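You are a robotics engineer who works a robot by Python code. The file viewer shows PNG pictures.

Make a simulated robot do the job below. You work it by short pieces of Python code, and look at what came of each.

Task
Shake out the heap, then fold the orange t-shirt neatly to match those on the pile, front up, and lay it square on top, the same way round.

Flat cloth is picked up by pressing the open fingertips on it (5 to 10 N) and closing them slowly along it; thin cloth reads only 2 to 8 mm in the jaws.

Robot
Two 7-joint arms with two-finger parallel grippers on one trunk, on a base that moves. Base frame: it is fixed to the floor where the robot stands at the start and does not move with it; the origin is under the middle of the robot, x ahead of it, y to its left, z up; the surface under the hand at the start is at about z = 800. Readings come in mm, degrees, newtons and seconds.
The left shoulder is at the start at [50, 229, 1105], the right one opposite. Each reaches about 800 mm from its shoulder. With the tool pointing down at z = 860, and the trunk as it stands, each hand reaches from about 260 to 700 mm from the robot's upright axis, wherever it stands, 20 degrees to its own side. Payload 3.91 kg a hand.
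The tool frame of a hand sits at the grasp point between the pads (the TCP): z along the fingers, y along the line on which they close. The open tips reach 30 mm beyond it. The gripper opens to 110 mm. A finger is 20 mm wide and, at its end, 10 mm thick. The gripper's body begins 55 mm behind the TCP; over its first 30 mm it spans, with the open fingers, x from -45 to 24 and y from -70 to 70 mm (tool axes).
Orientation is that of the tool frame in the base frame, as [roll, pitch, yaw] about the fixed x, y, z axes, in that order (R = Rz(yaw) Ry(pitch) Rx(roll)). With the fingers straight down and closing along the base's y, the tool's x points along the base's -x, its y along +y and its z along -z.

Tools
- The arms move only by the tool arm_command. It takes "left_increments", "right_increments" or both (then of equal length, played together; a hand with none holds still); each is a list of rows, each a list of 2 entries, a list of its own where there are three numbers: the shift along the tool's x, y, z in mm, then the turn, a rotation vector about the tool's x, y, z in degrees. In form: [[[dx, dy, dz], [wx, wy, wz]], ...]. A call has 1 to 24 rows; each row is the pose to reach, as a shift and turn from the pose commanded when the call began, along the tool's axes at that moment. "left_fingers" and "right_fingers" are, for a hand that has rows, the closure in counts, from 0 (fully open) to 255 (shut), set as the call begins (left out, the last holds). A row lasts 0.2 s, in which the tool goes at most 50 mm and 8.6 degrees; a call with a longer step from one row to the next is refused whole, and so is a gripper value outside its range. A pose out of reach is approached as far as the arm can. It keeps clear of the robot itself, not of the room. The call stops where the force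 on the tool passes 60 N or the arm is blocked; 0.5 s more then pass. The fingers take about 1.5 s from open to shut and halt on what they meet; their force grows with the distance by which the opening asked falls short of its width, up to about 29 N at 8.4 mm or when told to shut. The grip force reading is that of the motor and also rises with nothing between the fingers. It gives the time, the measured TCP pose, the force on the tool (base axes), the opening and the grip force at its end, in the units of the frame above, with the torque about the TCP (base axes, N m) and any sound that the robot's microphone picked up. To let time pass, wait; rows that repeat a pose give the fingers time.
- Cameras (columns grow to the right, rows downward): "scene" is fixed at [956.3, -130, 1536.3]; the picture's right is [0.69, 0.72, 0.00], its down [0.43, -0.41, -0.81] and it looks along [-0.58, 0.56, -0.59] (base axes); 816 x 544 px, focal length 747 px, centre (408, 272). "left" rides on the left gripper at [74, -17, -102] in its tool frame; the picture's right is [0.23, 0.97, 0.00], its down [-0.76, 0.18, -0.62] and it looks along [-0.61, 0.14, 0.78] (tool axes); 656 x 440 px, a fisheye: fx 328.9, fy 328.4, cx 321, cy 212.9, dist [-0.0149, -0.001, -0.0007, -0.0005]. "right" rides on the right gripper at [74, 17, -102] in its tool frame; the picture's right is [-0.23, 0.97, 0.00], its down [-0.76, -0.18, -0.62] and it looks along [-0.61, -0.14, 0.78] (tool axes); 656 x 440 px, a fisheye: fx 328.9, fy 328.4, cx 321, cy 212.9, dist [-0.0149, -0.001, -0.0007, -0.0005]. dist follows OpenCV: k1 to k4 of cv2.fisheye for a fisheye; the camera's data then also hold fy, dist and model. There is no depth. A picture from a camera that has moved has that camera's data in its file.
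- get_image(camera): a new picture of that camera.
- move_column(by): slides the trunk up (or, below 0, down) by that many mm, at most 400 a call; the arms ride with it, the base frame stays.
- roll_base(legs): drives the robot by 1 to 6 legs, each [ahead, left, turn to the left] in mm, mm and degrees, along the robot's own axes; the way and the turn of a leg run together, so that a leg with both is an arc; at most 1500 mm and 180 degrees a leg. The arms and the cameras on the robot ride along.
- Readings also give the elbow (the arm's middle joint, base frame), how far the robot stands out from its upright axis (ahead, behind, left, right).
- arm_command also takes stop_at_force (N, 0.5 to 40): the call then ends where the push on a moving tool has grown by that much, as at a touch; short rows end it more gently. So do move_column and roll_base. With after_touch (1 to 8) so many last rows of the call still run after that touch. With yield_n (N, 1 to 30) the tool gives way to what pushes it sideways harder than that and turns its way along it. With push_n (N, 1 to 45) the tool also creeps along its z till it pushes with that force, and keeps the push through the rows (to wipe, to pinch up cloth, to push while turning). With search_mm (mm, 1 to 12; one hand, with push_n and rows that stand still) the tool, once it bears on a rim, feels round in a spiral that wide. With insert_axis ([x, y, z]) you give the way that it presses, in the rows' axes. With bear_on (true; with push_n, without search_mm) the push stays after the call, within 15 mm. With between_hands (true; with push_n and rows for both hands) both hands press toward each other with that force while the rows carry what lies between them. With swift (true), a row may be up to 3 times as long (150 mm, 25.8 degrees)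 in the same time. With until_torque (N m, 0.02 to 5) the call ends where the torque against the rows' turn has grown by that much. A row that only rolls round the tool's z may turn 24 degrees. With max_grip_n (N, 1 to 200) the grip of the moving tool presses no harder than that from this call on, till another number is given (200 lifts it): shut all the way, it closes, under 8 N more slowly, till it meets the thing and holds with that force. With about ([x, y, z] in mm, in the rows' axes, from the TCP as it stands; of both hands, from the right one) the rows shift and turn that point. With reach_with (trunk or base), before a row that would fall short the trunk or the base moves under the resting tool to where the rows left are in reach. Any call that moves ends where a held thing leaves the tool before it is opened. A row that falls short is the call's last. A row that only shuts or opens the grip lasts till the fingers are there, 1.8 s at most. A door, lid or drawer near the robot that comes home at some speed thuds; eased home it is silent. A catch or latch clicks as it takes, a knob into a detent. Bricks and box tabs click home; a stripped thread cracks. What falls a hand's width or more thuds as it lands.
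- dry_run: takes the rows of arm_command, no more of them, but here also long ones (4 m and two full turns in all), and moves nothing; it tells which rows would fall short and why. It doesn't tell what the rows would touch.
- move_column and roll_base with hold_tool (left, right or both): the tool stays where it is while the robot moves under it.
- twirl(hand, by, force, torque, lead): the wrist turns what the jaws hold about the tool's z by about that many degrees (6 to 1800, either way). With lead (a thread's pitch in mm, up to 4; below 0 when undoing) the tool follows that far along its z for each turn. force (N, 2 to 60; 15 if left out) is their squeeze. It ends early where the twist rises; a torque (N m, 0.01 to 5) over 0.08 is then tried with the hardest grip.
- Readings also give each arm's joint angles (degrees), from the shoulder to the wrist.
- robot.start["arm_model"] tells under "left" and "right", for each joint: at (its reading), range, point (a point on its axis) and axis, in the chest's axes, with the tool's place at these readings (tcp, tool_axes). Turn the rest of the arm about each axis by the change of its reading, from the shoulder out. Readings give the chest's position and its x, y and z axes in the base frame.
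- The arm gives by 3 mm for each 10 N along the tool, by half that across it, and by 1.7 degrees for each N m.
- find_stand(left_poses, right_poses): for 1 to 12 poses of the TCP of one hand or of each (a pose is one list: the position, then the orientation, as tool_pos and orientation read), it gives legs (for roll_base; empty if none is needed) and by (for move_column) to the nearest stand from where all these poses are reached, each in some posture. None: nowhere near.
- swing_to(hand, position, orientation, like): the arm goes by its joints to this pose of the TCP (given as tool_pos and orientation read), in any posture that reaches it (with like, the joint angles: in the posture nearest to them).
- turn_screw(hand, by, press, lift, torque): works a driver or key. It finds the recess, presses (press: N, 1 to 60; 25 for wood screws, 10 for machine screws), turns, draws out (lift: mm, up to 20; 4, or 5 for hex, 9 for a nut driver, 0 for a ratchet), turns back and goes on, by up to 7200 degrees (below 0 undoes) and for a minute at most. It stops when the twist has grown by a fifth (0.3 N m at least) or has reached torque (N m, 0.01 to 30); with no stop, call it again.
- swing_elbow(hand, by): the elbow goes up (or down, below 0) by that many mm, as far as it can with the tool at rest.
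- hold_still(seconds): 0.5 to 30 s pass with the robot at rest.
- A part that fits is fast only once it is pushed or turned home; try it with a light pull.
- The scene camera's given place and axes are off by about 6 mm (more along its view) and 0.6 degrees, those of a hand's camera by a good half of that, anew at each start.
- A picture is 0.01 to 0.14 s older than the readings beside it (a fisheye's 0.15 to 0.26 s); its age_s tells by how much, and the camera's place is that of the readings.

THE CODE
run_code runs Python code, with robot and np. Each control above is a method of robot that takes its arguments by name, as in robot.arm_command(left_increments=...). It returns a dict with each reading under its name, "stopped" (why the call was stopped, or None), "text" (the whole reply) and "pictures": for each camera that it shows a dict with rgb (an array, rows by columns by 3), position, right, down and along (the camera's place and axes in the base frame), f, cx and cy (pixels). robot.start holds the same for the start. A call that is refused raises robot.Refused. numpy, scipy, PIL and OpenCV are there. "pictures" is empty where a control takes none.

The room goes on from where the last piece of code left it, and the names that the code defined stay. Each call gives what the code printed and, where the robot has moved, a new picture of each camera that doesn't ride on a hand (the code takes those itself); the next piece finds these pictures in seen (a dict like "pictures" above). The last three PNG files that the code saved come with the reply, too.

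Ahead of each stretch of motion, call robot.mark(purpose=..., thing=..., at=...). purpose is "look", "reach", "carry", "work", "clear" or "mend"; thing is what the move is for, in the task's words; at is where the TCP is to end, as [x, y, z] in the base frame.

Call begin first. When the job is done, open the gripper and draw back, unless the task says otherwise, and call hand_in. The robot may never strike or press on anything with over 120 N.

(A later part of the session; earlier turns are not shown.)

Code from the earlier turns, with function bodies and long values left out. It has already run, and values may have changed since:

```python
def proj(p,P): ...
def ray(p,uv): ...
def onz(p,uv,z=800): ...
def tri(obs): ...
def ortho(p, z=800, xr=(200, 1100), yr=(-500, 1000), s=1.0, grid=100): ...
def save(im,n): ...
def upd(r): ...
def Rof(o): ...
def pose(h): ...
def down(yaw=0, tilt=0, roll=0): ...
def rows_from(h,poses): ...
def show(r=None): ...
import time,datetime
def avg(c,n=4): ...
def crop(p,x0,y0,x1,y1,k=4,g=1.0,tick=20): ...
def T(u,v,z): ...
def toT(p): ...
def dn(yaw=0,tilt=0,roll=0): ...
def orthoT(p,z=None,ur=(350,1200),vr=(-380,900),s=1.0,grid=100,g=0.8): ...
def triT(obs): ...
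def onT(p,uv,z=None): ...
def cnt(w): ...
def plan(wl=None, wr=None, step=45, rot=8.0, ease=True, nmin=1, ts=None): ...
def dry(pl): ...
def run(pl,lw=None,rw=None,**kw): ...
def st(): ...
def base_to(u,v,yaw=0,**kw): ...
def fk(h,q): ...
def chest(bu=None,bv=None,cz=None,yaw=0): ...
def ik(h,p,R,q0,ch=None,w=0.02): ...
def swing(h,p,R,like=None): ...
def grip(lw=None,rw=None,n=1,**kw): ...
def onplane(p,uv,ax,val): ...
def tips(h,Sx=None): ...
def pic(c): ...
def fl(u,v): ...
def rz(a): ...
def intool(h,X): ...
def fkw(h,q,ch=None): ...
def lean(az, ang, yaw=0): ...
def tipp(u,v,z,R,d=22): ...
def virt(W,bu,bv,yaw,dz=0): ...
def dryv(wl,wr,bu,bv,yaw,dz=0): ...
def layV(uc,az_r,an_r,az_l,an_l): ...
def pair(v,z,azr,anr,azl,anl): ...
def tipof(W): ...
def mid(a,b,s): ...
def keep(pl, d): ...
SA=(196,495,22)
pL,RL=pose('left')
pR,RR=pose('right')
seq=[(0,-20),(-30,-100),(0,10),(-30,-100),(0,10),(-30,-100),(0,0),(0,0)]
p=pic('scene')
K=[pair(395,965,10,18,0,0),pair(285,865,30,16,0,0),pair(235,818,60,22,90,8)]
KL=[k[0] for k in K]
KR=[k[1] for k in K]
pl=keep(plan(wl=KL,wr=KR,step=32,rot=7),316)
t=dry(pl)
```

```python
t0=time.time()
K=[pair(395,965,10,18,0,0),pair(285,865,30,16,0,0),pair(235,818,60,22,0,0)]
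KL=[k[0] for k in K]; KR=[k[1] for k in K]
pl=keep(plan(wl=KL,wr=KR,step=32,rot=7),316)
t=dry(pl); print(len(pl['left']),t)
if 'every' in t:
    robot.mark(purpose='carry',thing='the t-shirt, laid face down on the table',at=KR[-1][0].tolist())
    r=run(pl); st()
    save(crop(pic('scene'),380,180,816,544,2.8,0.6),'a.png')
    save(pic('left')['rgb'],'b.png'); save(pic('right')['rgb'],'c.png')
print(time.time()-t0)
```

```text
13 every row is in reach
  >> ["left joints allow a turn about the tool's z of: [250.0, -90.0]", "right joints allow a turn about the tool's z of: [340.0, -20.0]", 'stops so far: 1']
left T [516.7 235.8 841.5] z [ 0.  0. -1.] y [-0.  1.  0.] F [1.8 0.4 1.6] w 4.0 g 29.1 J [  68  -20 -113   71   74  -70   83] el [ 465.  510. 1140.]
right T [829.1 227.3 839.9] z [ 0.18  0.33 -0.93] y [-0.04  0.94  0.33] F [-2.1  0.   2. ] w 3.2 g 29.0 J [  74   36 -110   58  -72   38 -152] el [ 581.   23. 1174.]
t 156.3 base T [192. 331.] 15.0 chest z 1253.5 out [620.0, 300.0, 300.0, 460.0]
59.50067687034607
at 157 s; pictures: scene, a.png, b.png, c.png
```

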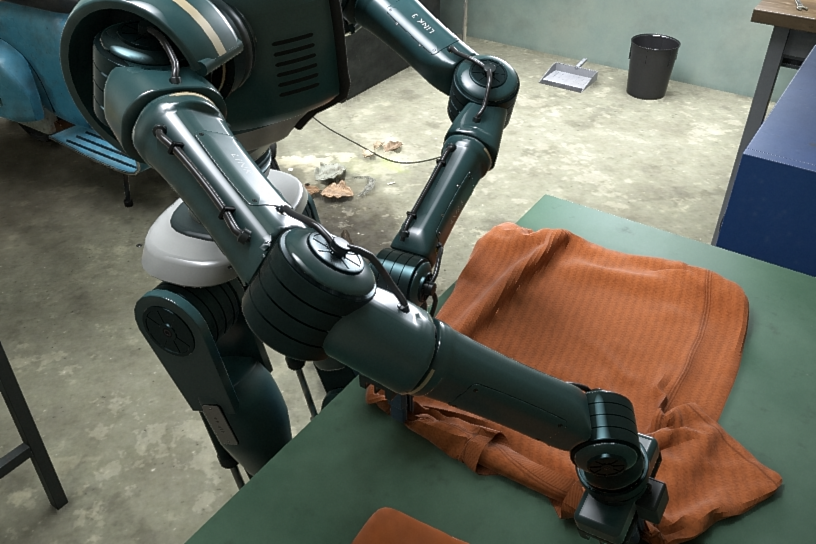

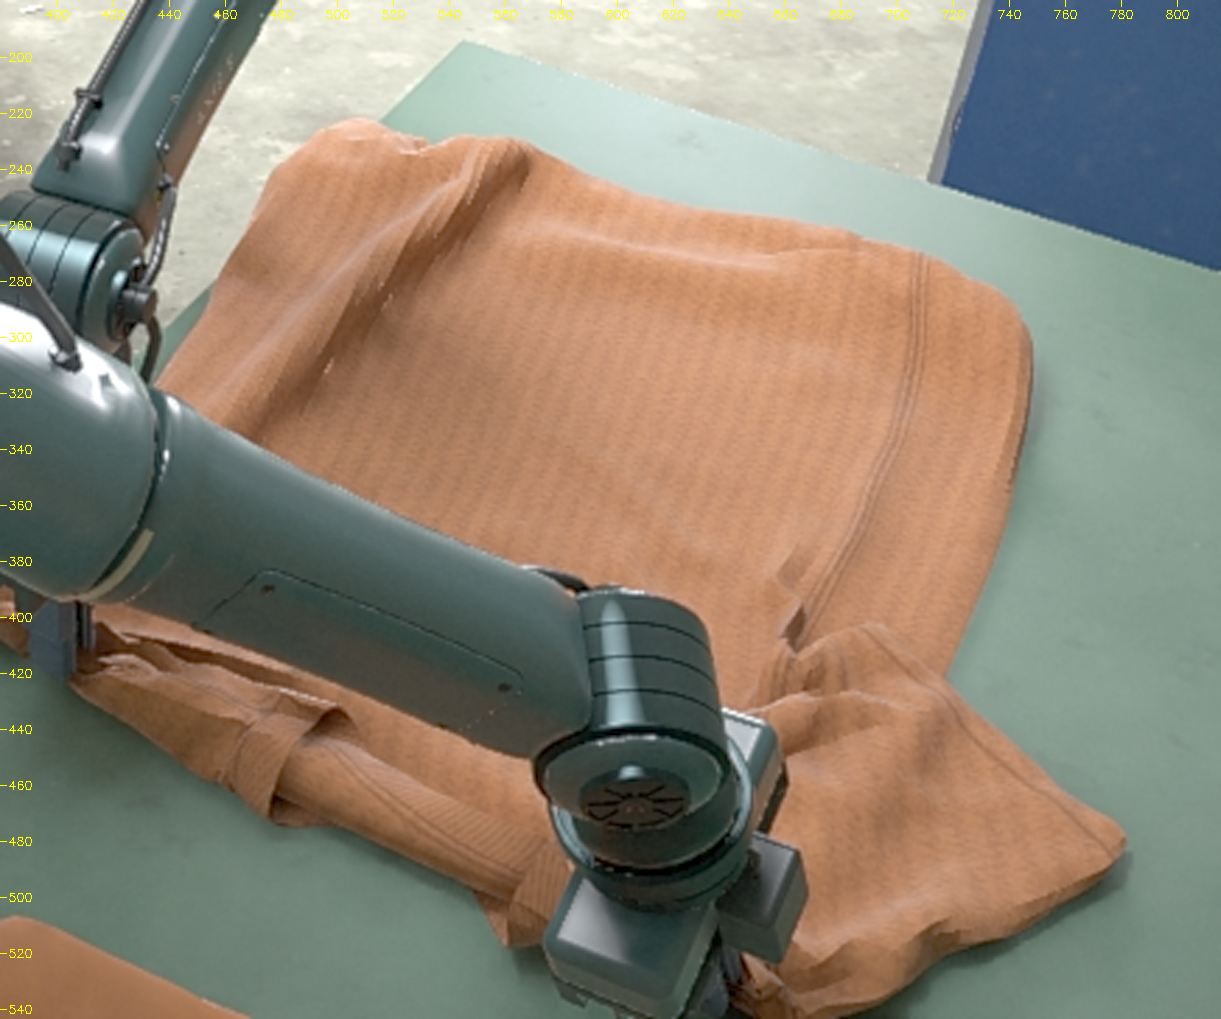

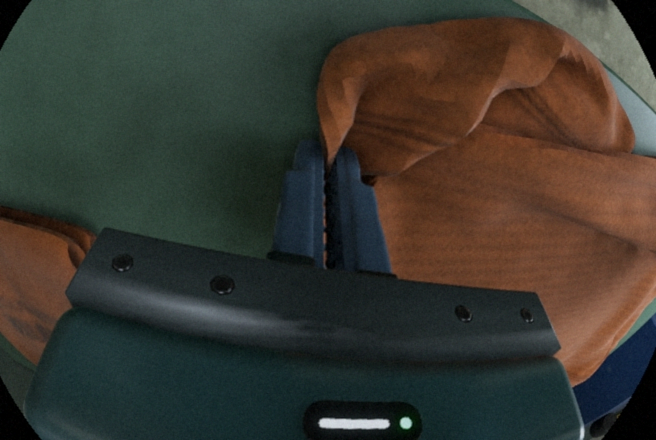

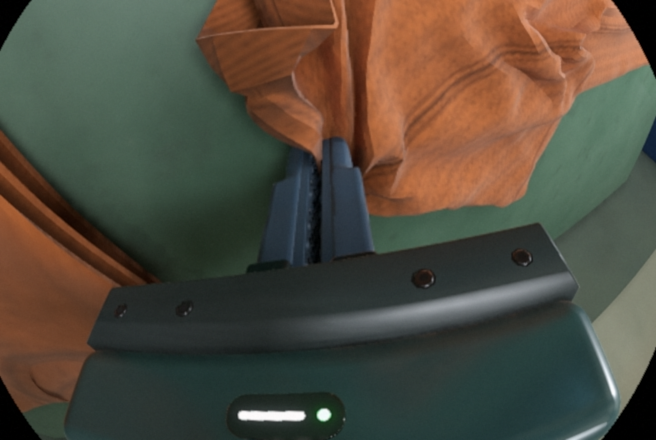

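```python
P14={c:avg(c,2) for c in ['scene']}
save(orthoT(P14['scene'],z=805,ur=(380,1050),vr=(100,900),s=1.5,grid=50,g=0.6),'a.png')
save(crop(P14['scene'],460,205,760,330,4,0.6),'b.png')
```

```text
at 157 s; pictures: a.png, b.png
```

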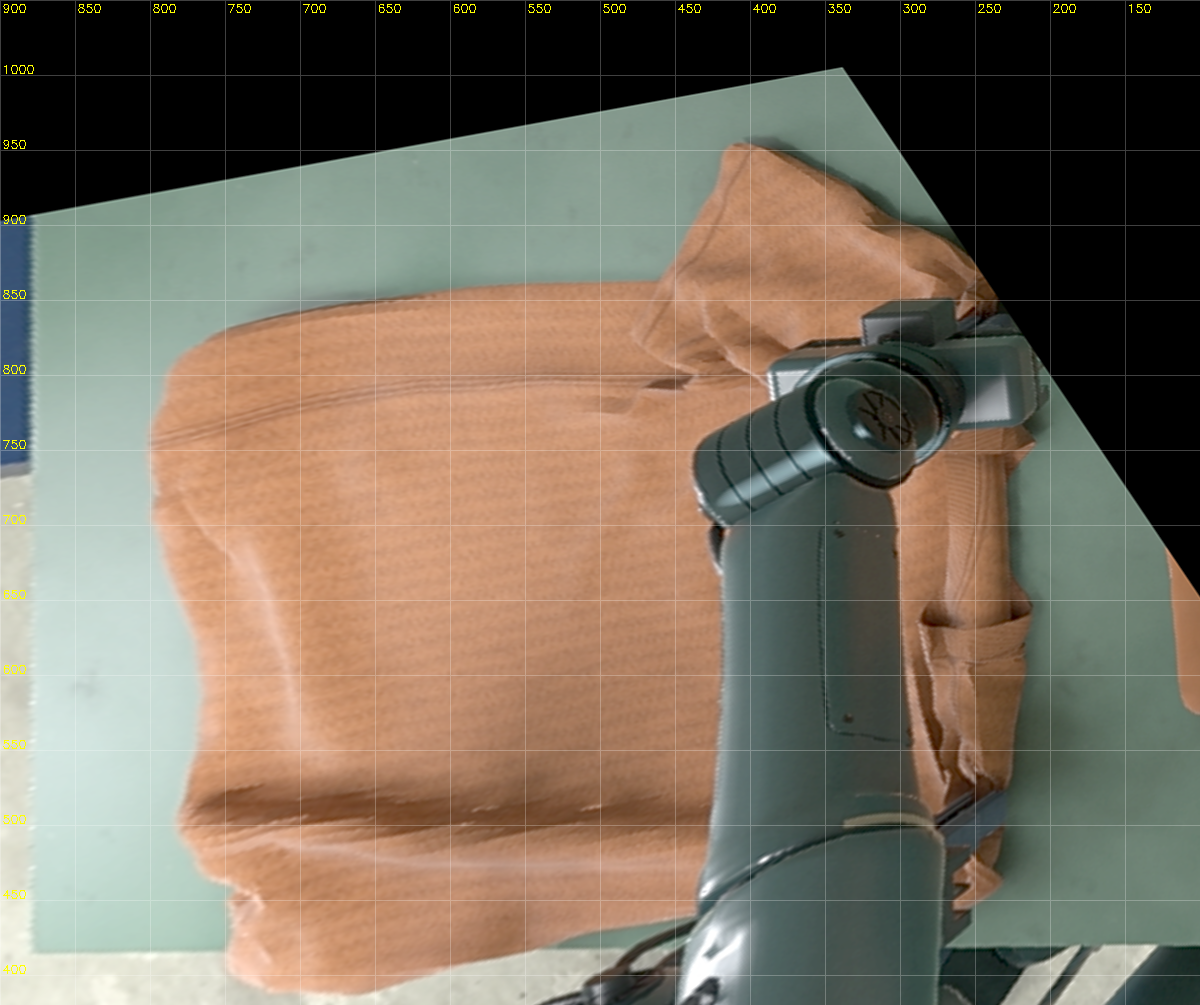

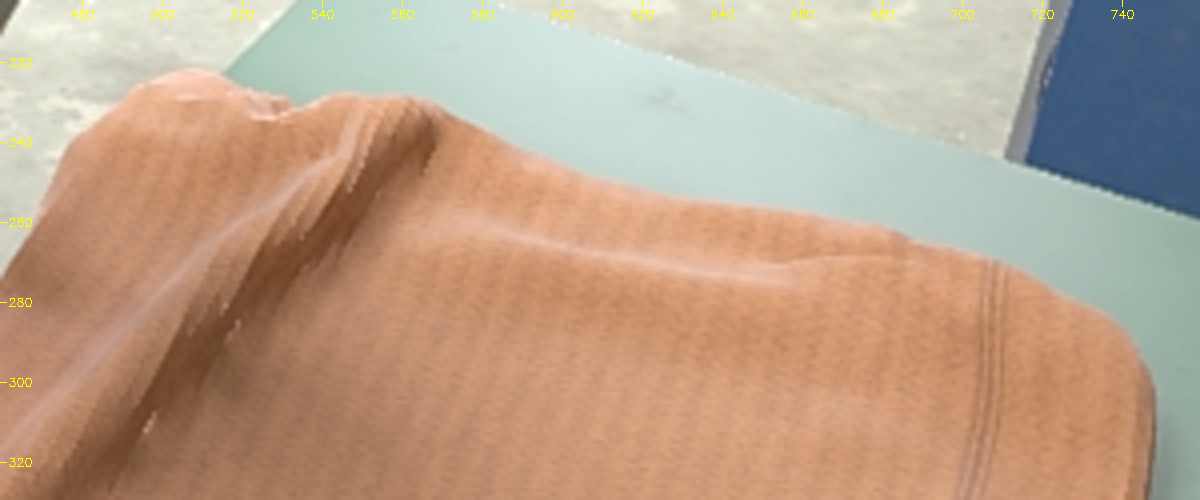

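```python
t0=time.time()
robot.mark(purpose='clear',thing='the t-shirt shoulders',at=T(760,250,1150).tolist())
r=grip(lw=26,rw=26)
pL,RL=pose('left');pR,RR=pose('right')
wl=[(pL+T(0,-18,12),RL),(T(525,235,930),dn(0,0)),(T(560,480,1150),dn(0,0))]
wr=[(pR+T(0,-18,14),RR),(T(815,205,930),lean(40,15)),(T(620,200,1150),dn(0,0))]
pl=plan(wl=wl,wr=wr,step=42)
t=dry(pl); print(len(pl['left']),t)
```

```text
13 every row is in reach
at 158 s; pictures: scene
```

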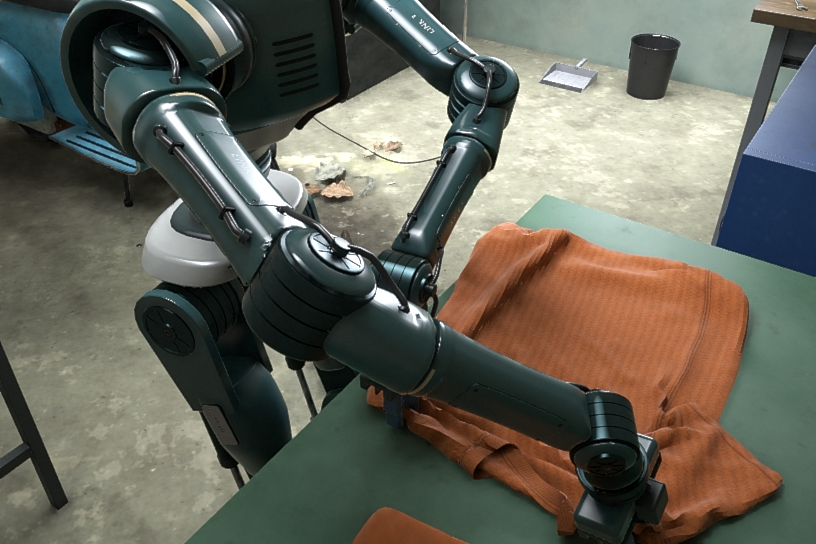

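```python
t0=time.time()
SF=(225,450,0)
lT=virt([(T(570,800,1140),dn(-10,0))],*SF)[0]; rT=virt([(T(545,330,1170),dn(0,0))],*SF)[0]
wl=[(pL+T(0,-18,12),RL),(T(520,240,930),dn(0,0)),lT]
wr=[(pR+T(0,-18,14),RR),(T(810,205,930),lean(40,15)),rT]
pl=plan(wl=wl,wr=wr,step=45)
t=dry(pl); print(len(pl['left']),t)
if 'every' in t:
    r=run(pl); 
    robot.mark(purpose='reach',thing='the far side of the t-shirt',at=T(570,800,1140).tolist())
    r=base_to(*SF); st()
    P15={c:avg(c,2) for c in ['scene','left','right']}
    save(orthoT(P15['scene'],z=805,ur=(350,1020),vr=(100,900),s=1.4,grid=50,g=0.6),'a.png')
    save(orthoT(P15['left'],z=805,ur=(350,1020),vr=(100,900),s=1.4,grid=50,g=0.7),'b.png')
    save(orthoT(P15['right'],z=805,ur=(350,1020),vr=(100,900),s=1.4,grid=50,g=0.7),'c.png')
print(time.time()-t0)
```

```text
21 every row is in reach
  >> ["left joints allow a turn about the tool's z of: [200.0, -140.0]", "right joints allow a turn about the tool's z of: [300.0, -80.0]", 'stops so far: 1']
left T [ 573.6  797.2 1138.5] z [-0. -0. -1.] y [ 0.18  0.98 -0.01] F [-0.6 -0.1  0.1] w 25.9 g 0.0 J [  95   81  -80  122   99 -102   32] el [ 343.  979. 1262.]
right T [ 545.5  326.5 1168.3] z [-0. -0. -1.] y [ 0.  1. -0.] F [-0.   0.3  0.2] w 26.3 g 0.2 J [ 128   39 -108  126  -62   80 -100] el [ 479.   38. 1404.]
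t 164.7 base T [224. 447.] -0.3 chest z 1252.9 out [400.0, 300.0, 600.0, 470.0]
24.10946559906006
at 165 s; pictures: scene, a.png, b.png, c.png
```

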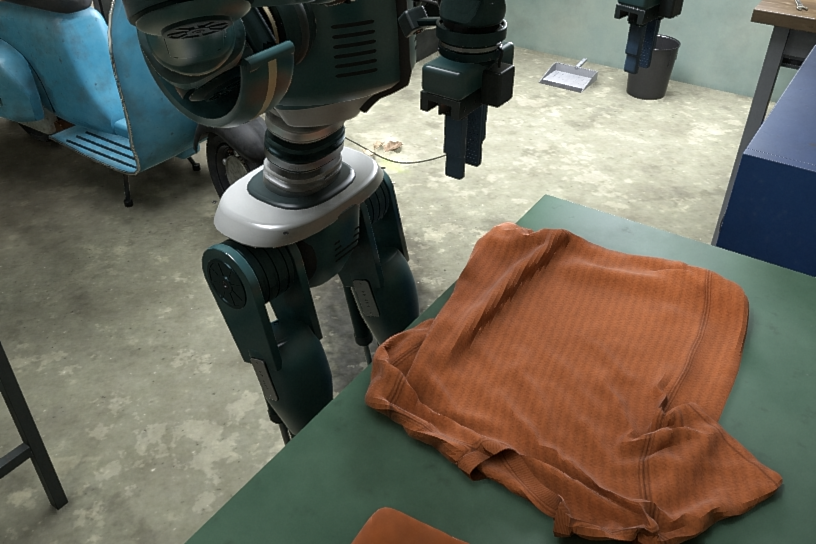

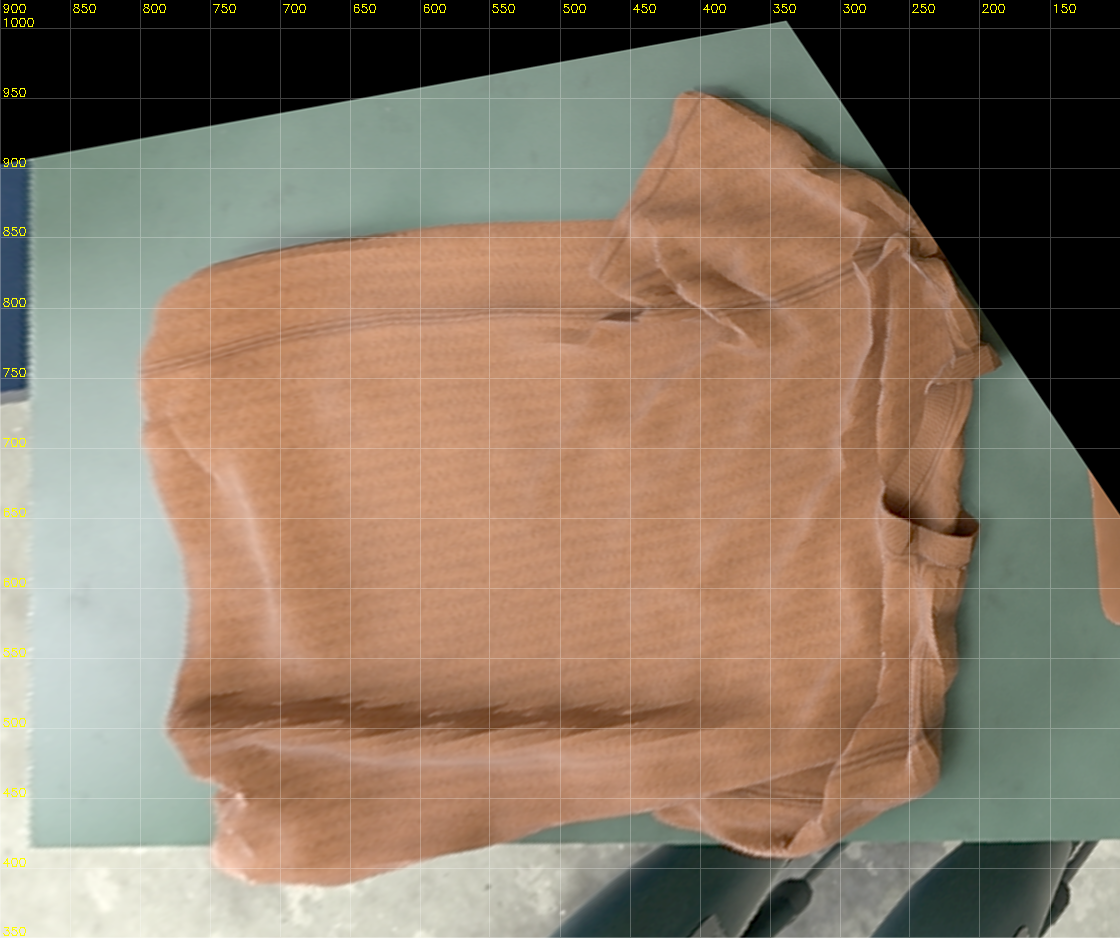

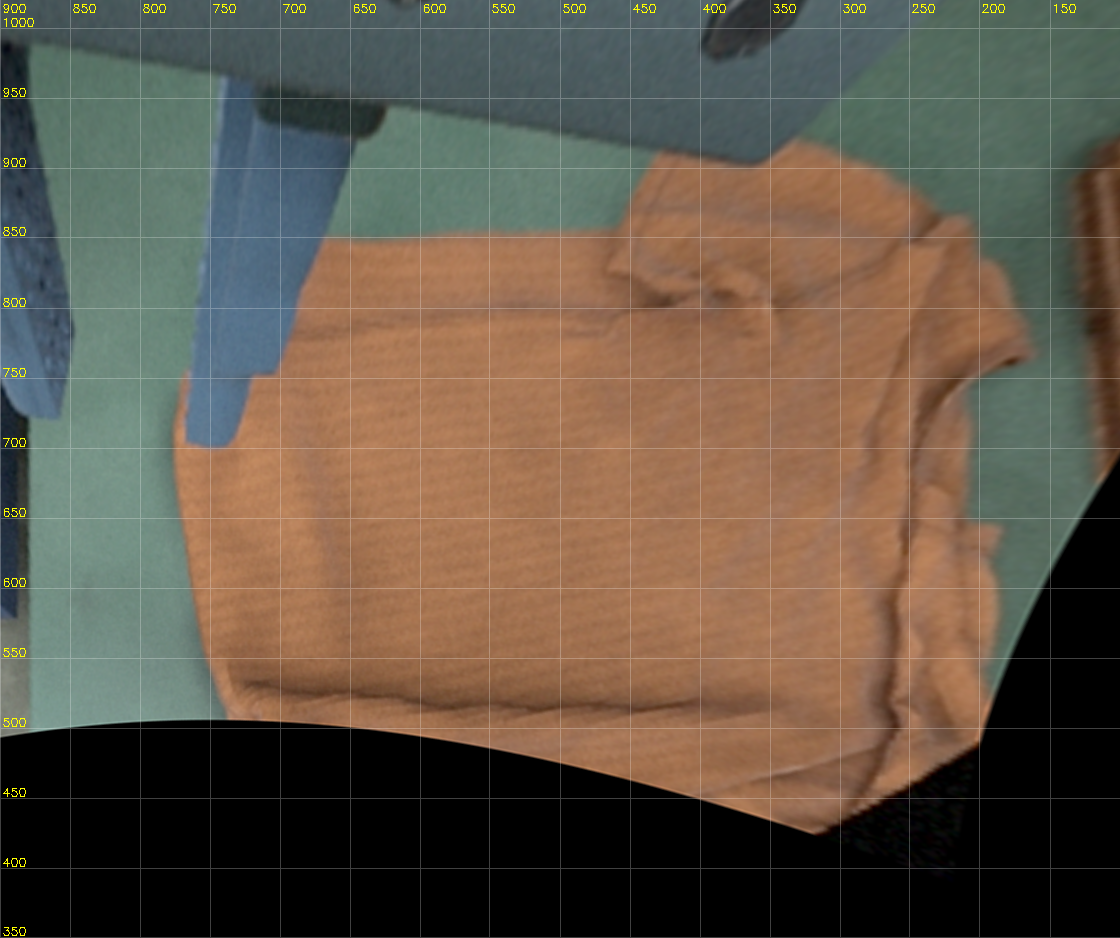

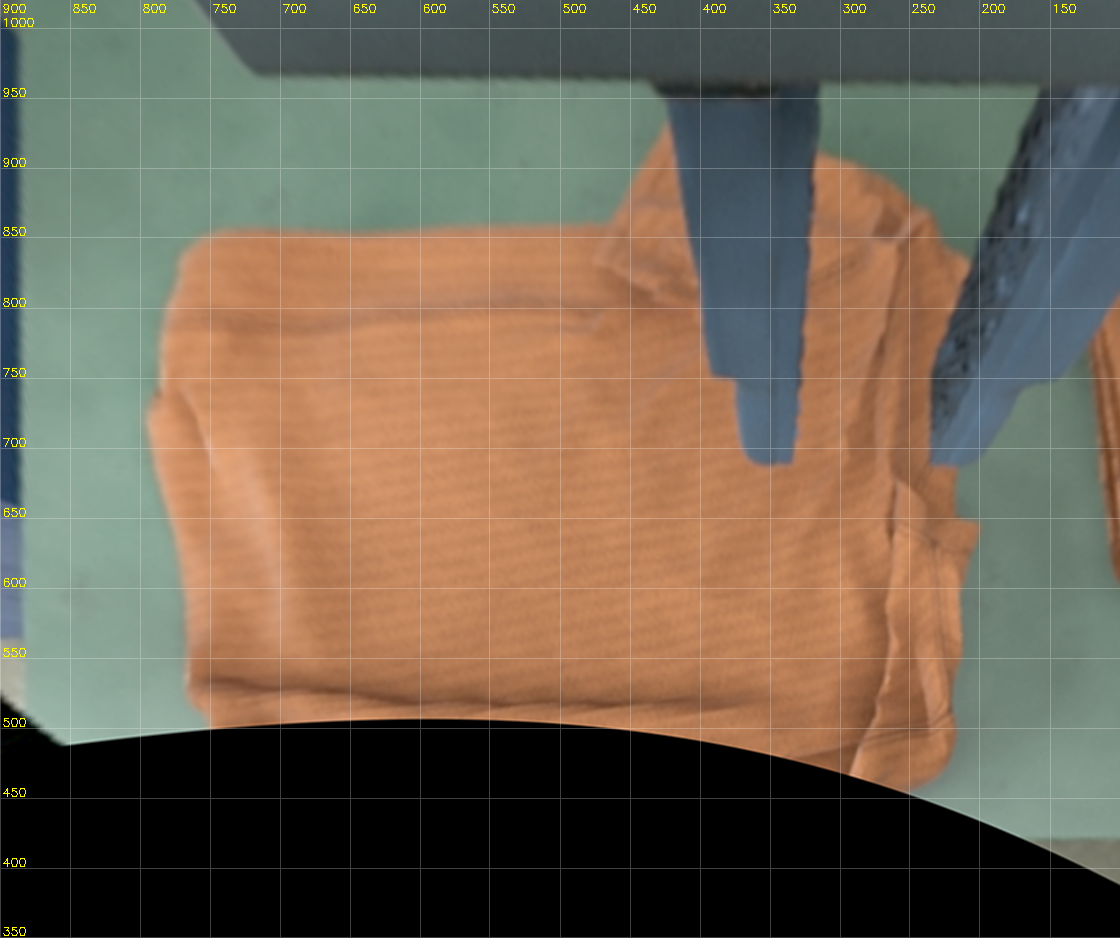

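```python
a,b,c=P15['scene'],P15['left'],P15['right']
def fromortho(p,u,v,z=805): return proj(p,T(u,v,z))
print('armpit',triT([(a,fromortho(a,795,450)),(c,fromortho(c,800,440))]))
print('underarm corner',triT([(a,fromortho(a,824,476)),(b,fromortho(b,830,465)),(c,fromortho(c,832,473))]))
print('seam at hem',triT([(a,fromortho(a,778,700)),(c,fromortho(c,790,690))]))
SF=(255,450,0); dz=-150
wl=[tipp(845,680,850,dn(-90),30),tipp(845,680,797,dn(-90),30),tipp(880,680,900,lean(0,15,-90),30),tipp(900,680,805,lean(0,22,-90),30)]
wr=[tipp(885,438,850,lean(-27,28,-27),30),tipp(897,432,799,lean(-27,28,-27),30),tipp(930,415,880,lean(-10,38,-45),30),tipp(970,395,860,lean(0,48,-60),30)]
print(dryv(wl,wr,*SF,dz))
wl2=[tipp(885,825,797,lean(30,30,30),30),tipp(813,830,890,dn(-60),30),tipp(730,830,820,dn(-90),30)]
print(dryv(wl2,None,*SF,dz))
wr2=wr+[tipp(813,385,975,dn(-90),30),tipp(640,385,830,dn(-125),30)]
print(dryv(None,wr2,*SF,dz))
```

```text
armpit (array([795.5, 439.4, 813.4]), array([1.2, 0.9]))
underarm corner (array([825.2, 470.1, 811.8]), array([0.9, 0.2, 0.8]))
seam at hem (array([780.4, 679.7, 819.3]), array([0.2, 0.1]))
every row is in reach
every row is in reach
every row is in reach
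at 165 s; pictures: scene
```

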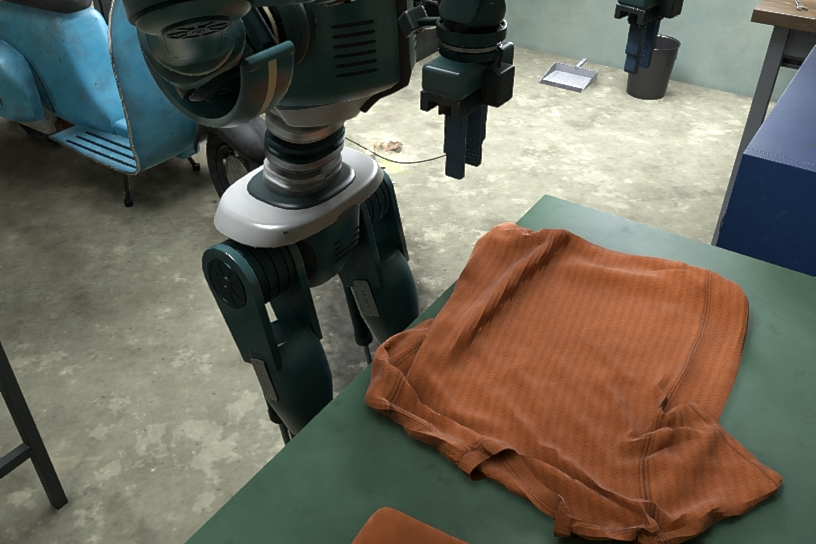

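```python
t0=time.time()
robot.mark(purpose='reach',thing='the far sleeve of the t-shirt',at=T(885,438,825).tolist())
r=base_to(*SF)
r=upd(robot.move_column(by=-150)); print(r['stopped'])
Rs=lean(-27,28,-27)
pl=plan(wl=[(T(790,700,960),dn(-90))],wr=[tipp(880,440,865,Rs,30)],step=45)
t=dry(pl); print(t)
if 'every' in t:
    r=run(pl,lw=50,rw=44); st()
    P16={c:avg(c,2) for c in ['scene','left','right']}
    save(P16['left']['rgb'],'a.png'); save(P16['right']['rgb'],'b.png')
    save(orthoT(P16['right'],z=805,ur=(760,1000),vr=(280,560),s=3,grid=20,g=0.7),'c.png')
print(time.time()-t0)
```

```text
None
every row is in reach
  >> ["left joints allow a turn about the tool's z of: [120.0, -220.0]", "right joints allow a turn about the tool's z of: [260.0, -80.0]", 'stops so far: 1']
left T [789.9 700.3 959.7] z [ 0. -0. -1.] y [1. 0. 0.] F [-0.4 -0.2 -0.6] w 49.9 g 0.0 J [ 90  42 -82  82  89 -98 -50] el [ 549.  874. 1107.]
right T [867.7 446.5 889.8] z [ 0.42 -0.22 -0.88] y [ 0.46  0.89 -0.  ] F [0.  0.1 0.7] w 44.3 g 0.0 J [ 102   -6 -123   58  -90   68  -87] el [ 609.  267. 1157.]
t 171.3 base T [259. 450.] 0.1 chest z 1102.8 out [640.0, 300.0, 490.0, 300.0]
12.941373348236084
at 171 s; pictures: scene, a.png, b.png, c.png
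```

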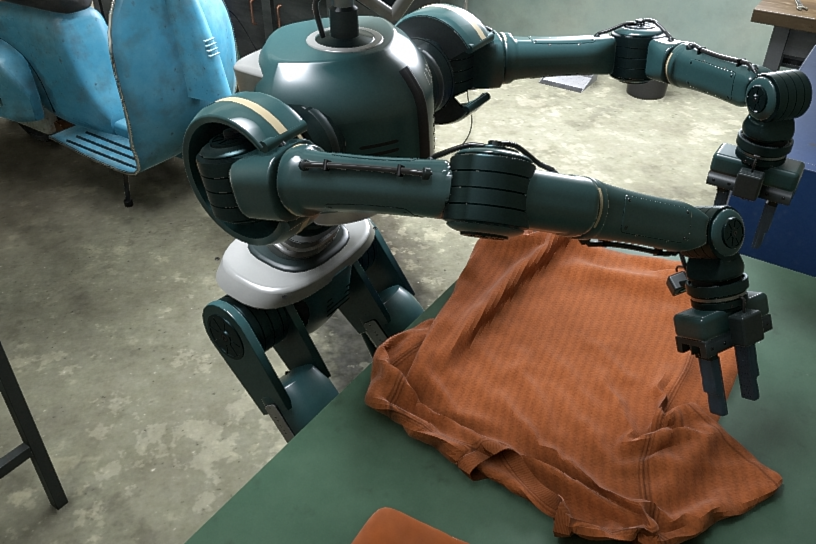

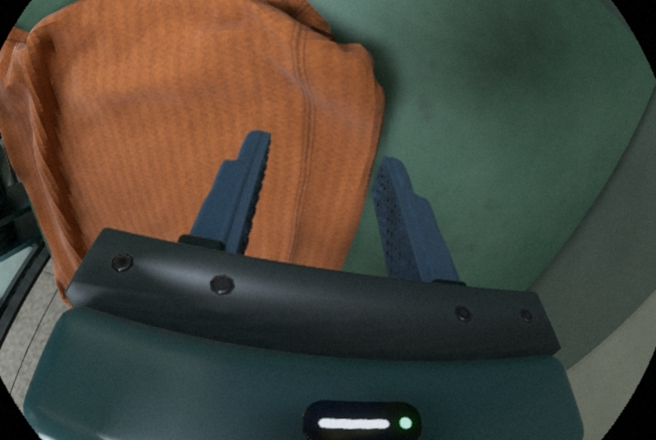

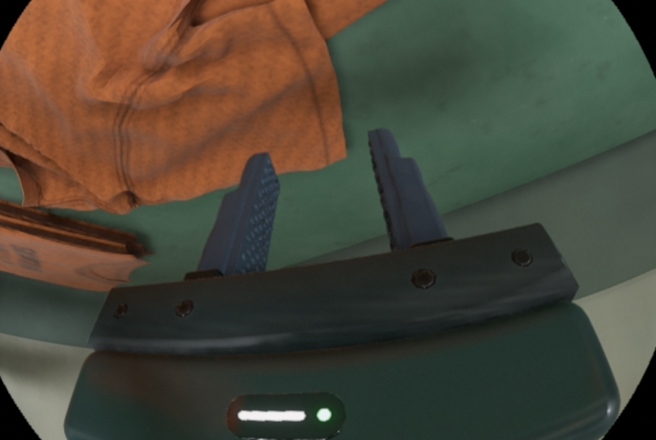

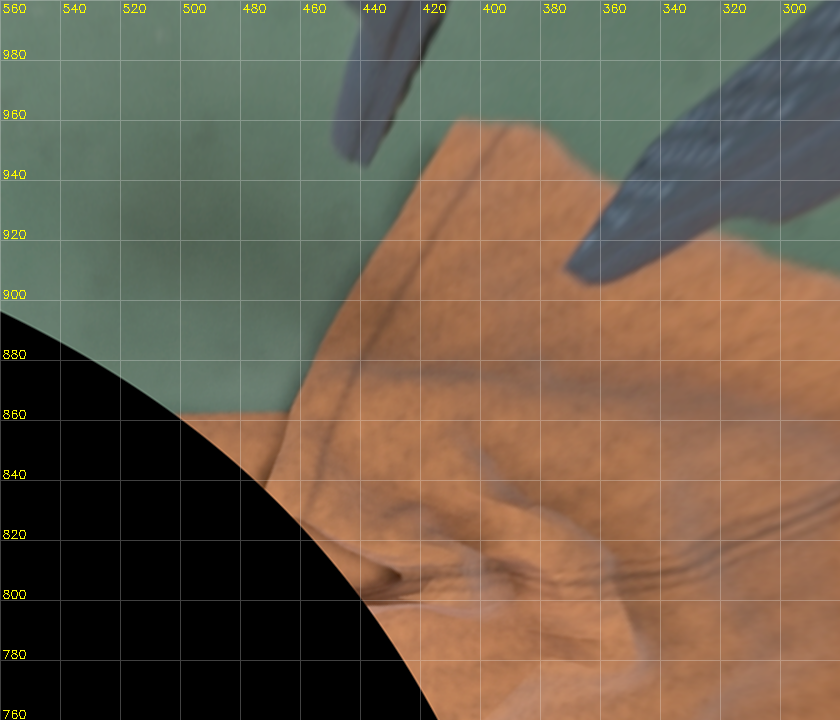

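```python
t0=time.time()
robot.mark(purpose='reach',thing='the far sleeve of the t-shirt',at=tipp(895,429,802,Rs,30)[0].tolist())
r=run(plan(wr=[tipp(895,429,820,Rs,30)],step=25,ease=False))
r=run(plan(wr=[tipp(895,429,788,Rs,30)],step=3,ease=False),stop_at_force=5); st()
print('tip',toT(pose('right')[0]+pose('right')[1].apply([0,0,30])))
save(pic('right')['rgb'],'a.png')
r=grip(rw=0); st()
save(pic('right')['rgb'],'b.png')
print(time.time()-t0)
```

```text
>> ["right joints allow a turn about the tool's z of: [260.0, -80.0]", 'stops so far: 1']
  >> ["right joints allow a turn about the tool's z of: [260.0, -80.0]", 'stops so far: 1', "stopped in row 7 (right hand): the force on the tool changed by as much as was asked; the commanded pose now lies on the row's line, as far along as the tool got"]
STOPPED stopped in row 7 (right hand): the force on the tool changed by as much as was asked; the commanded pose now lies on the row's line, as far along as the tool got
left T [789.6 700.6 959.5] z [ 0. -0. -1.] y [1. 0. 0.] F [-0.1 -0.3 -0.3] w 49.9 g 0.0 J [ 90  43 -82  82  89 -98 -50] el [ 548.  875. 1107.]
right T [882.5 435.8 834.2] z [ 0.42 -0.22 -0.88] y [ 0.45  0.89 -0.  ] F [-0.4 -0.2  2.1] w 44.3 g 0.4 J [  95   -7 -126   51  -93   63  -89] el [ 613.  275. 1116.]
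t 174.0 base T [259. 450.] 0.1 chest z 1102.8 out [660.0, 300.0, 490.0, 300.0]
tip [895.05534682 429.35542121 807.73635525]
left T [789.6 700.6 959.5] z [ 0. -0. -1.] y [1. 0. 0.] F [-0.  -0.1 -0.4] w 49.9 g 0.0 J [ 90  43 -82  82  89 -98 -50] el [ 548.  875. 1107.]
right T [882.1 435.9 834.4] z [ 0.42 -0.21 -0.88] y [ 0.45  0.89 -0.  ] F [-0.1 -0.2  2.1] w 3.1 g 29.1 J [  95   -7 -126   51  -93   63  -89] el [ 612.  274. 1116.]
t 174.9 base T [259. 450.] 0.1 chest z 1102.8 out [650.0, 300.0, 490.0, 300.0]
35.06106781959534
at 175 s; pictures: scene, a.png, b.png
```

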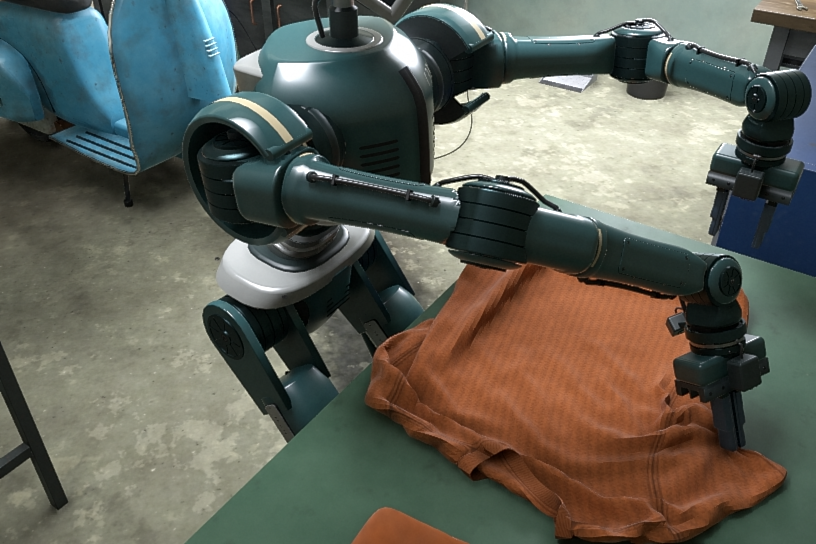

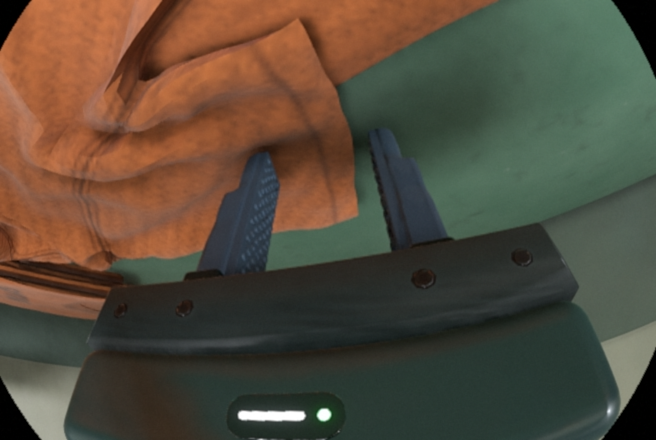

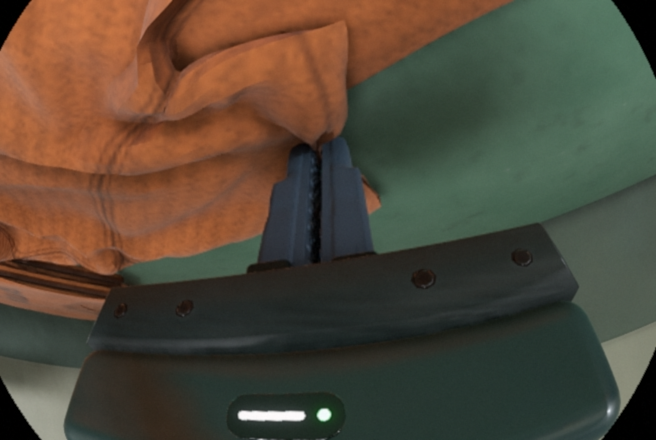

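```python
t0=time.time()
wr=[tipp(915,425,850,lean(-20,33,-35),30),tipp(975,405,865,lean(0,46,-55),30)]
robot.mark(purpose='work',thing='draw the far sleeve out flat',at=wr[-1][0].tolist())
pl=plan(wr=wr,step=20,rot=6)
t=dry(pl); print(t)
if 'every' in t:
    r=run(pl); st()
    P17={c:avg(c,2) for c in ['scene','left','right']}
    save(P17['left']['rgb'],'a.png'); save(P17['right']['rgb'],'b.png')
    save(orthoT(P17['scene'],z=808,ur=(350,1020),vr=(100,900),s=1.3,grid=50,g=0.6),'c.png')
print(time.time()-t0)
```

```text
every row is in reach
  >> ["right joints allow a turn about the tool's z of: [250.0, -130.0]", 'stops so far: 1']
left T [789.8 700.6 959.4] z [ 0. -0. -1.] y [1. 0. 0.] F [-0.3 -0.3 -0.5] w 49.9 g 0.1 J [ 90  43 -82  82  89 -98 -50] el [ 548.  875. 1107.]
right T [953.4 404.8 885.2] z [ 0.72  0.01 -0.69] y [0.56 0.57 0.59] F [-0.2  0.2  0.4] w 2.9 g 29.7 J [  97    5 -123   60 -116   43  -47] el [ 616.  209. 1130.]
t 177.1 base T [259. 450.] 0.1 chest z 1102.6 out [730.0, 300.0, 490.0, 310.0]
42.36592245101929
at 177 s; pictures: scene, a.png, b.png, c.png
```

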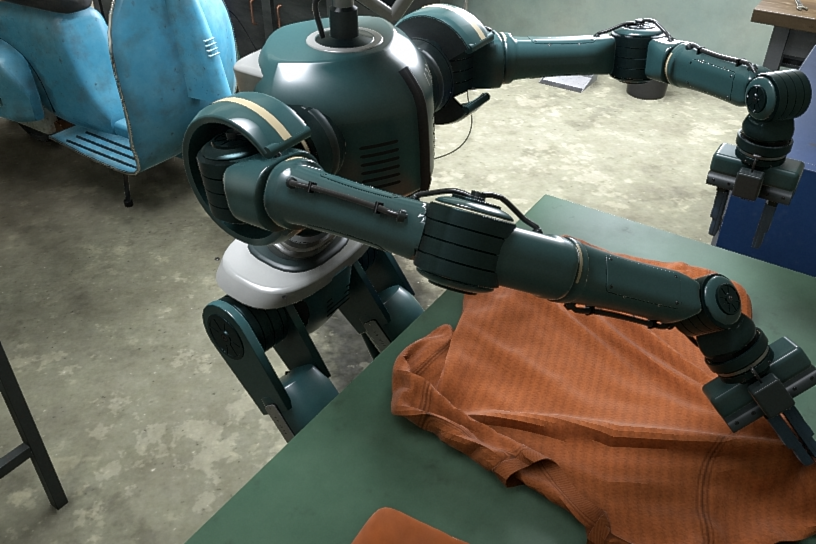

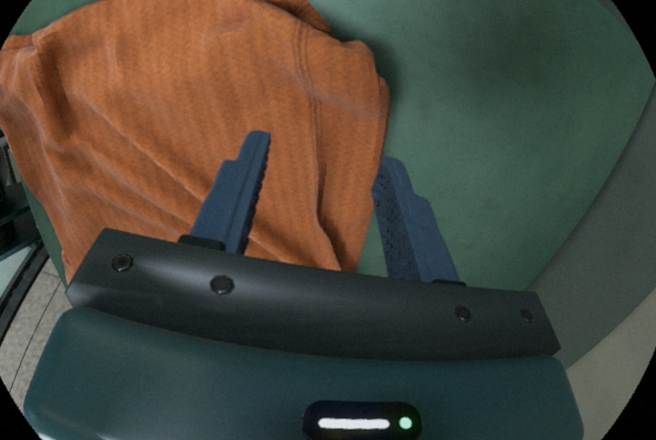

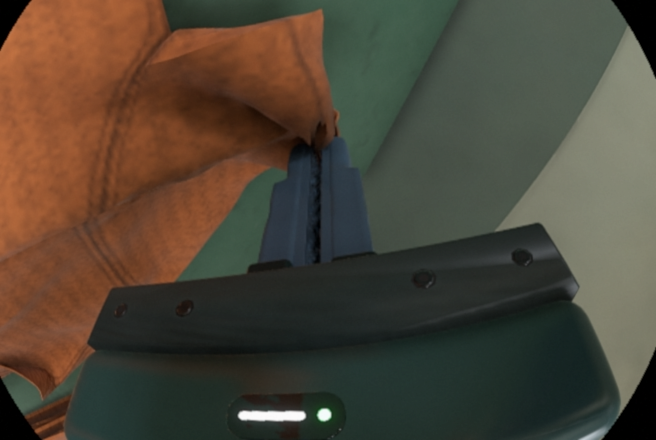

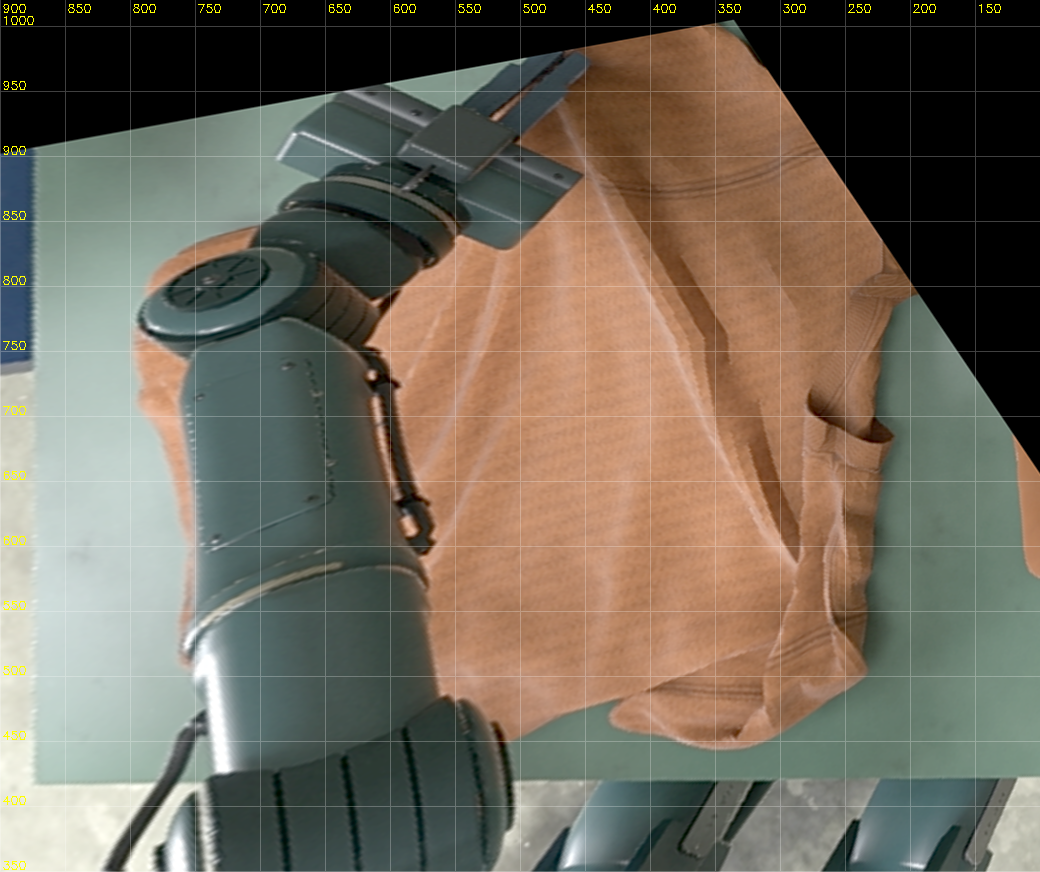

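```python
t0=time.time()
save(orthoT(P17['left'],z=808,ur=(600,950),vr=(500,850),s=2.4,grid=25,g=0.7),'c.png')
ZS=800
def press_down(L=None,R=None,f=5.0):
    # L,R: (u,v,Rot) tip targets; sink slowly till the push is f
    for h,X in(('left',L),('right',R)):
        if X is None: continue
        pl={h:[(pose(h)[0]-np.array([0,0,3.0*(i+1)]),pose(h)[1]) for i in range(9)]}
        r=run(pl,stop_at_force=f)
        print(h,'tip',toT(pose(h)[0]+pose(h)[1].apply([0,0,30])).round(1))
im=P17['left']
for uv in [(385,120),(378,170),(384,85)]: print(onT(im,uv,806))
```

```text
[849.4 685.7 806. ]
[859.3 637.1 806. ]
[839. 715. 806.]
at 177 s; pictures: c.png
```

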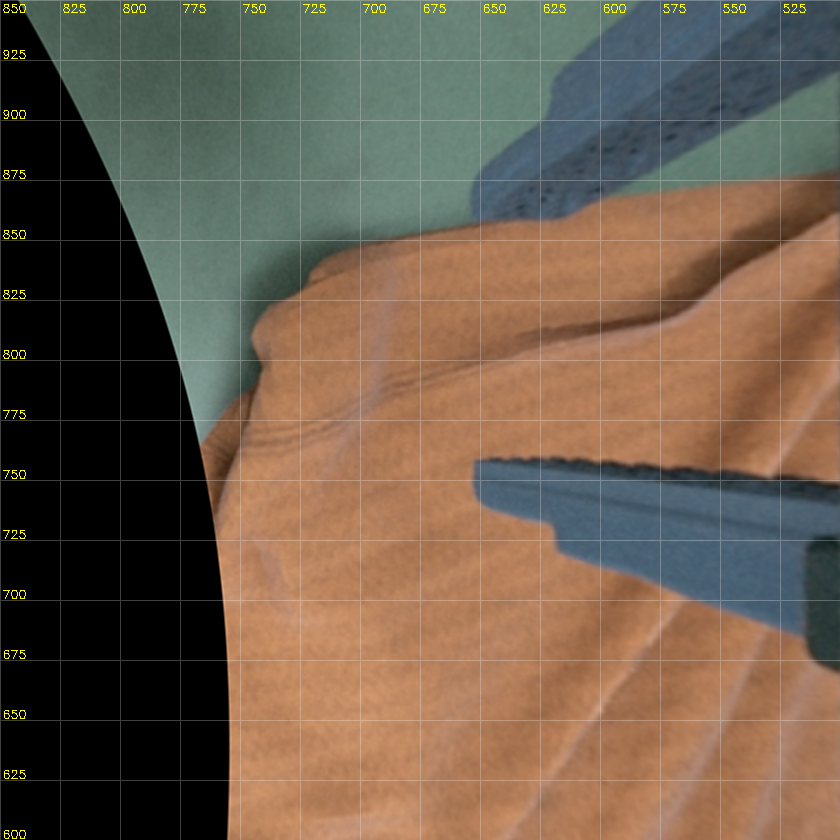

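```python
t0=time.time()
Rl=dn(-95)
robot.mark(purpose='reach',thing='the far edge of the t-shirt',at=T(846,635,832).tolist())
pl=plan(wl=[tipp(842,645,870,Rl,30),tipp(846,635,818,Rl,30)],step=35)
t=dry(pl); print(t)
r=run(pl,lw=48)
press_down(L=1)
save(pic('left')['rgb'],'a.png')
r=grip(lw=0); st()
robot.mark(purpose='work',thing='draw the far edge out and lift the hem curl open',at=T(900,650,960).tolist())
wl=[tipp(860,637,860,lean(0,6,-95),30),tipp(905,645,930,lean(30,24,-92),30)]
pl=plan(wl=wl,step=22,rot=6)
t=dry(pl); print(t)
if 'every' in t:
    r=run(pl); st()
    save(pic('left')['rgb'],'b.png')
print(time.time()-t0)
```

```text
every row is in reach
  >> ["left joints allow a turn about the tool's z of: [110.0, -230.0]", 'stops so far: 1']
  >> ["left joints allow a turn about the tool's z of: [110.0, -230.0]", 'stops so far: 1', "stopped in row 8 (left hand): the force on the tool changed by as much as was asked; the commanded pose now lies on the row's line, as far along as the tool got"]
STOPPED stopped in row 8 (left hand): the force on the tool changed by as much as was asked; the commanded pose now lies on the row's line, as far along as the tool got
left tip [845.9 635.3 801.5]
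left T [846.4 635.  831.3] z [-0. -0. -1.] y [ 1.   -0.08 -0.  ] F [-0.3 -0.3  2.3] w 4.1 g 10.2 J [ 79  25 -86  60  82 -85 -60] el [ 593.  791. 1051.]
right T [953.1 404.7 885.7] z [ 0.72  0.01 -0.69] y [0.56 0.58 0.59] F [-0.   0.3  0.2] w 2.9 g 29.2 J [  97    5 -123   60 -116   43  -47] el [ 616.  210. 1130.]
t 186.3 base T [259. 450.] 0.1 chest z 1103.2 out [730.0, 300.0, 400.0, 310.0]
every row is in reach
  >> ["left joints allow a turn about the tool's z of: [120.0, -270.0]", 'stops so far: 1']
left T [893.  638.  956.2] z [ 0.36  0.2  -0.91] y [ 0.93 -0.08  0.35] F [ 0.1 -0.1 -0.3] w 4.0 g 9.8 J [ 92  25 -88  69  67 -86 -48] el [ 596.  793. 1114.]
right T [953.4 404.8 885.6] z [ 0.72  0.01 -0.69] y [0.56 0.58 0.59] F [-0.   0.3  0.2] w 2.9 g 28.9 J [  97    5 -123   60 -116   43  -47] el [ 616.  211. 1131.]
t 189.1 base T [259. 450.] 0.1 chest z 1105.9 out [730.0, 300.0, 410.0, 310.0]
200.21790194511414
at 189 s; pictures: scene, a.png, b.png
```

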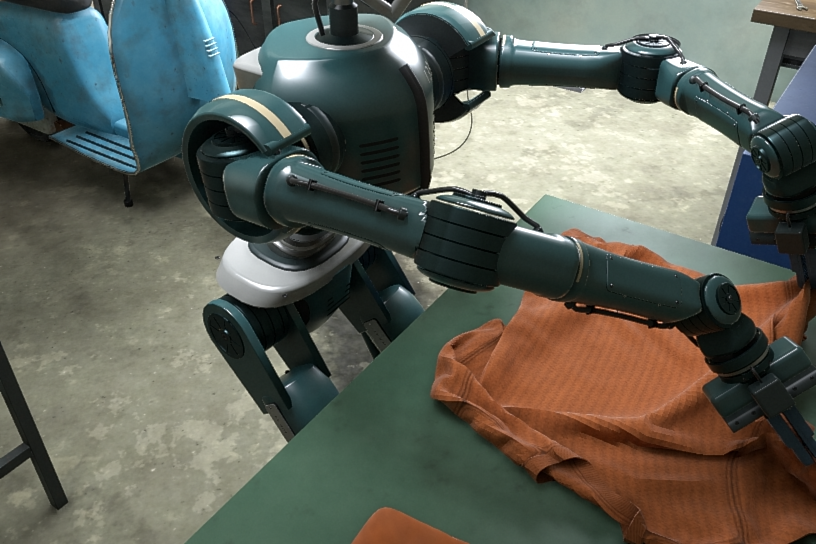

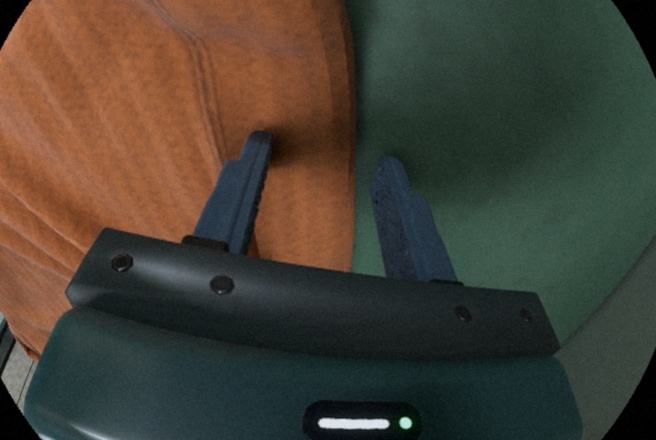

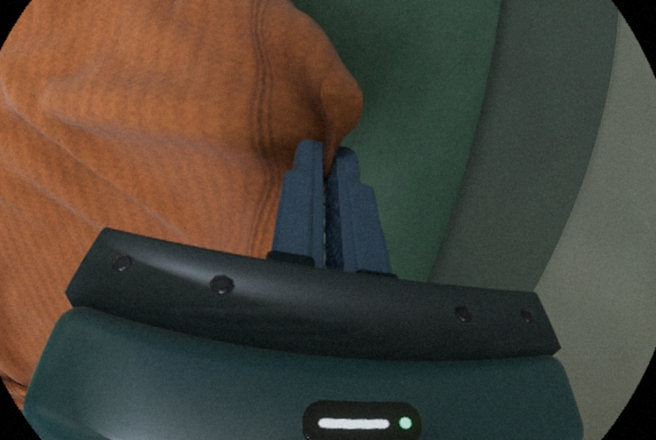

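```python
P18={c:avg(c,2) for c in ['scene','left','right']}
save(orthoT(P18['scene'],z=808,ur=(400,1020),vr=(100,900),s=1.3,grid=50,g=0.6),'a.png')
save(P18['right']['rgb'],'b.png')
save(crop(P18['scene'],540,180,816,400,4,0.6),'c.png')
```

```text
at 189 s; pictures: a.png, b.png, c.png
```

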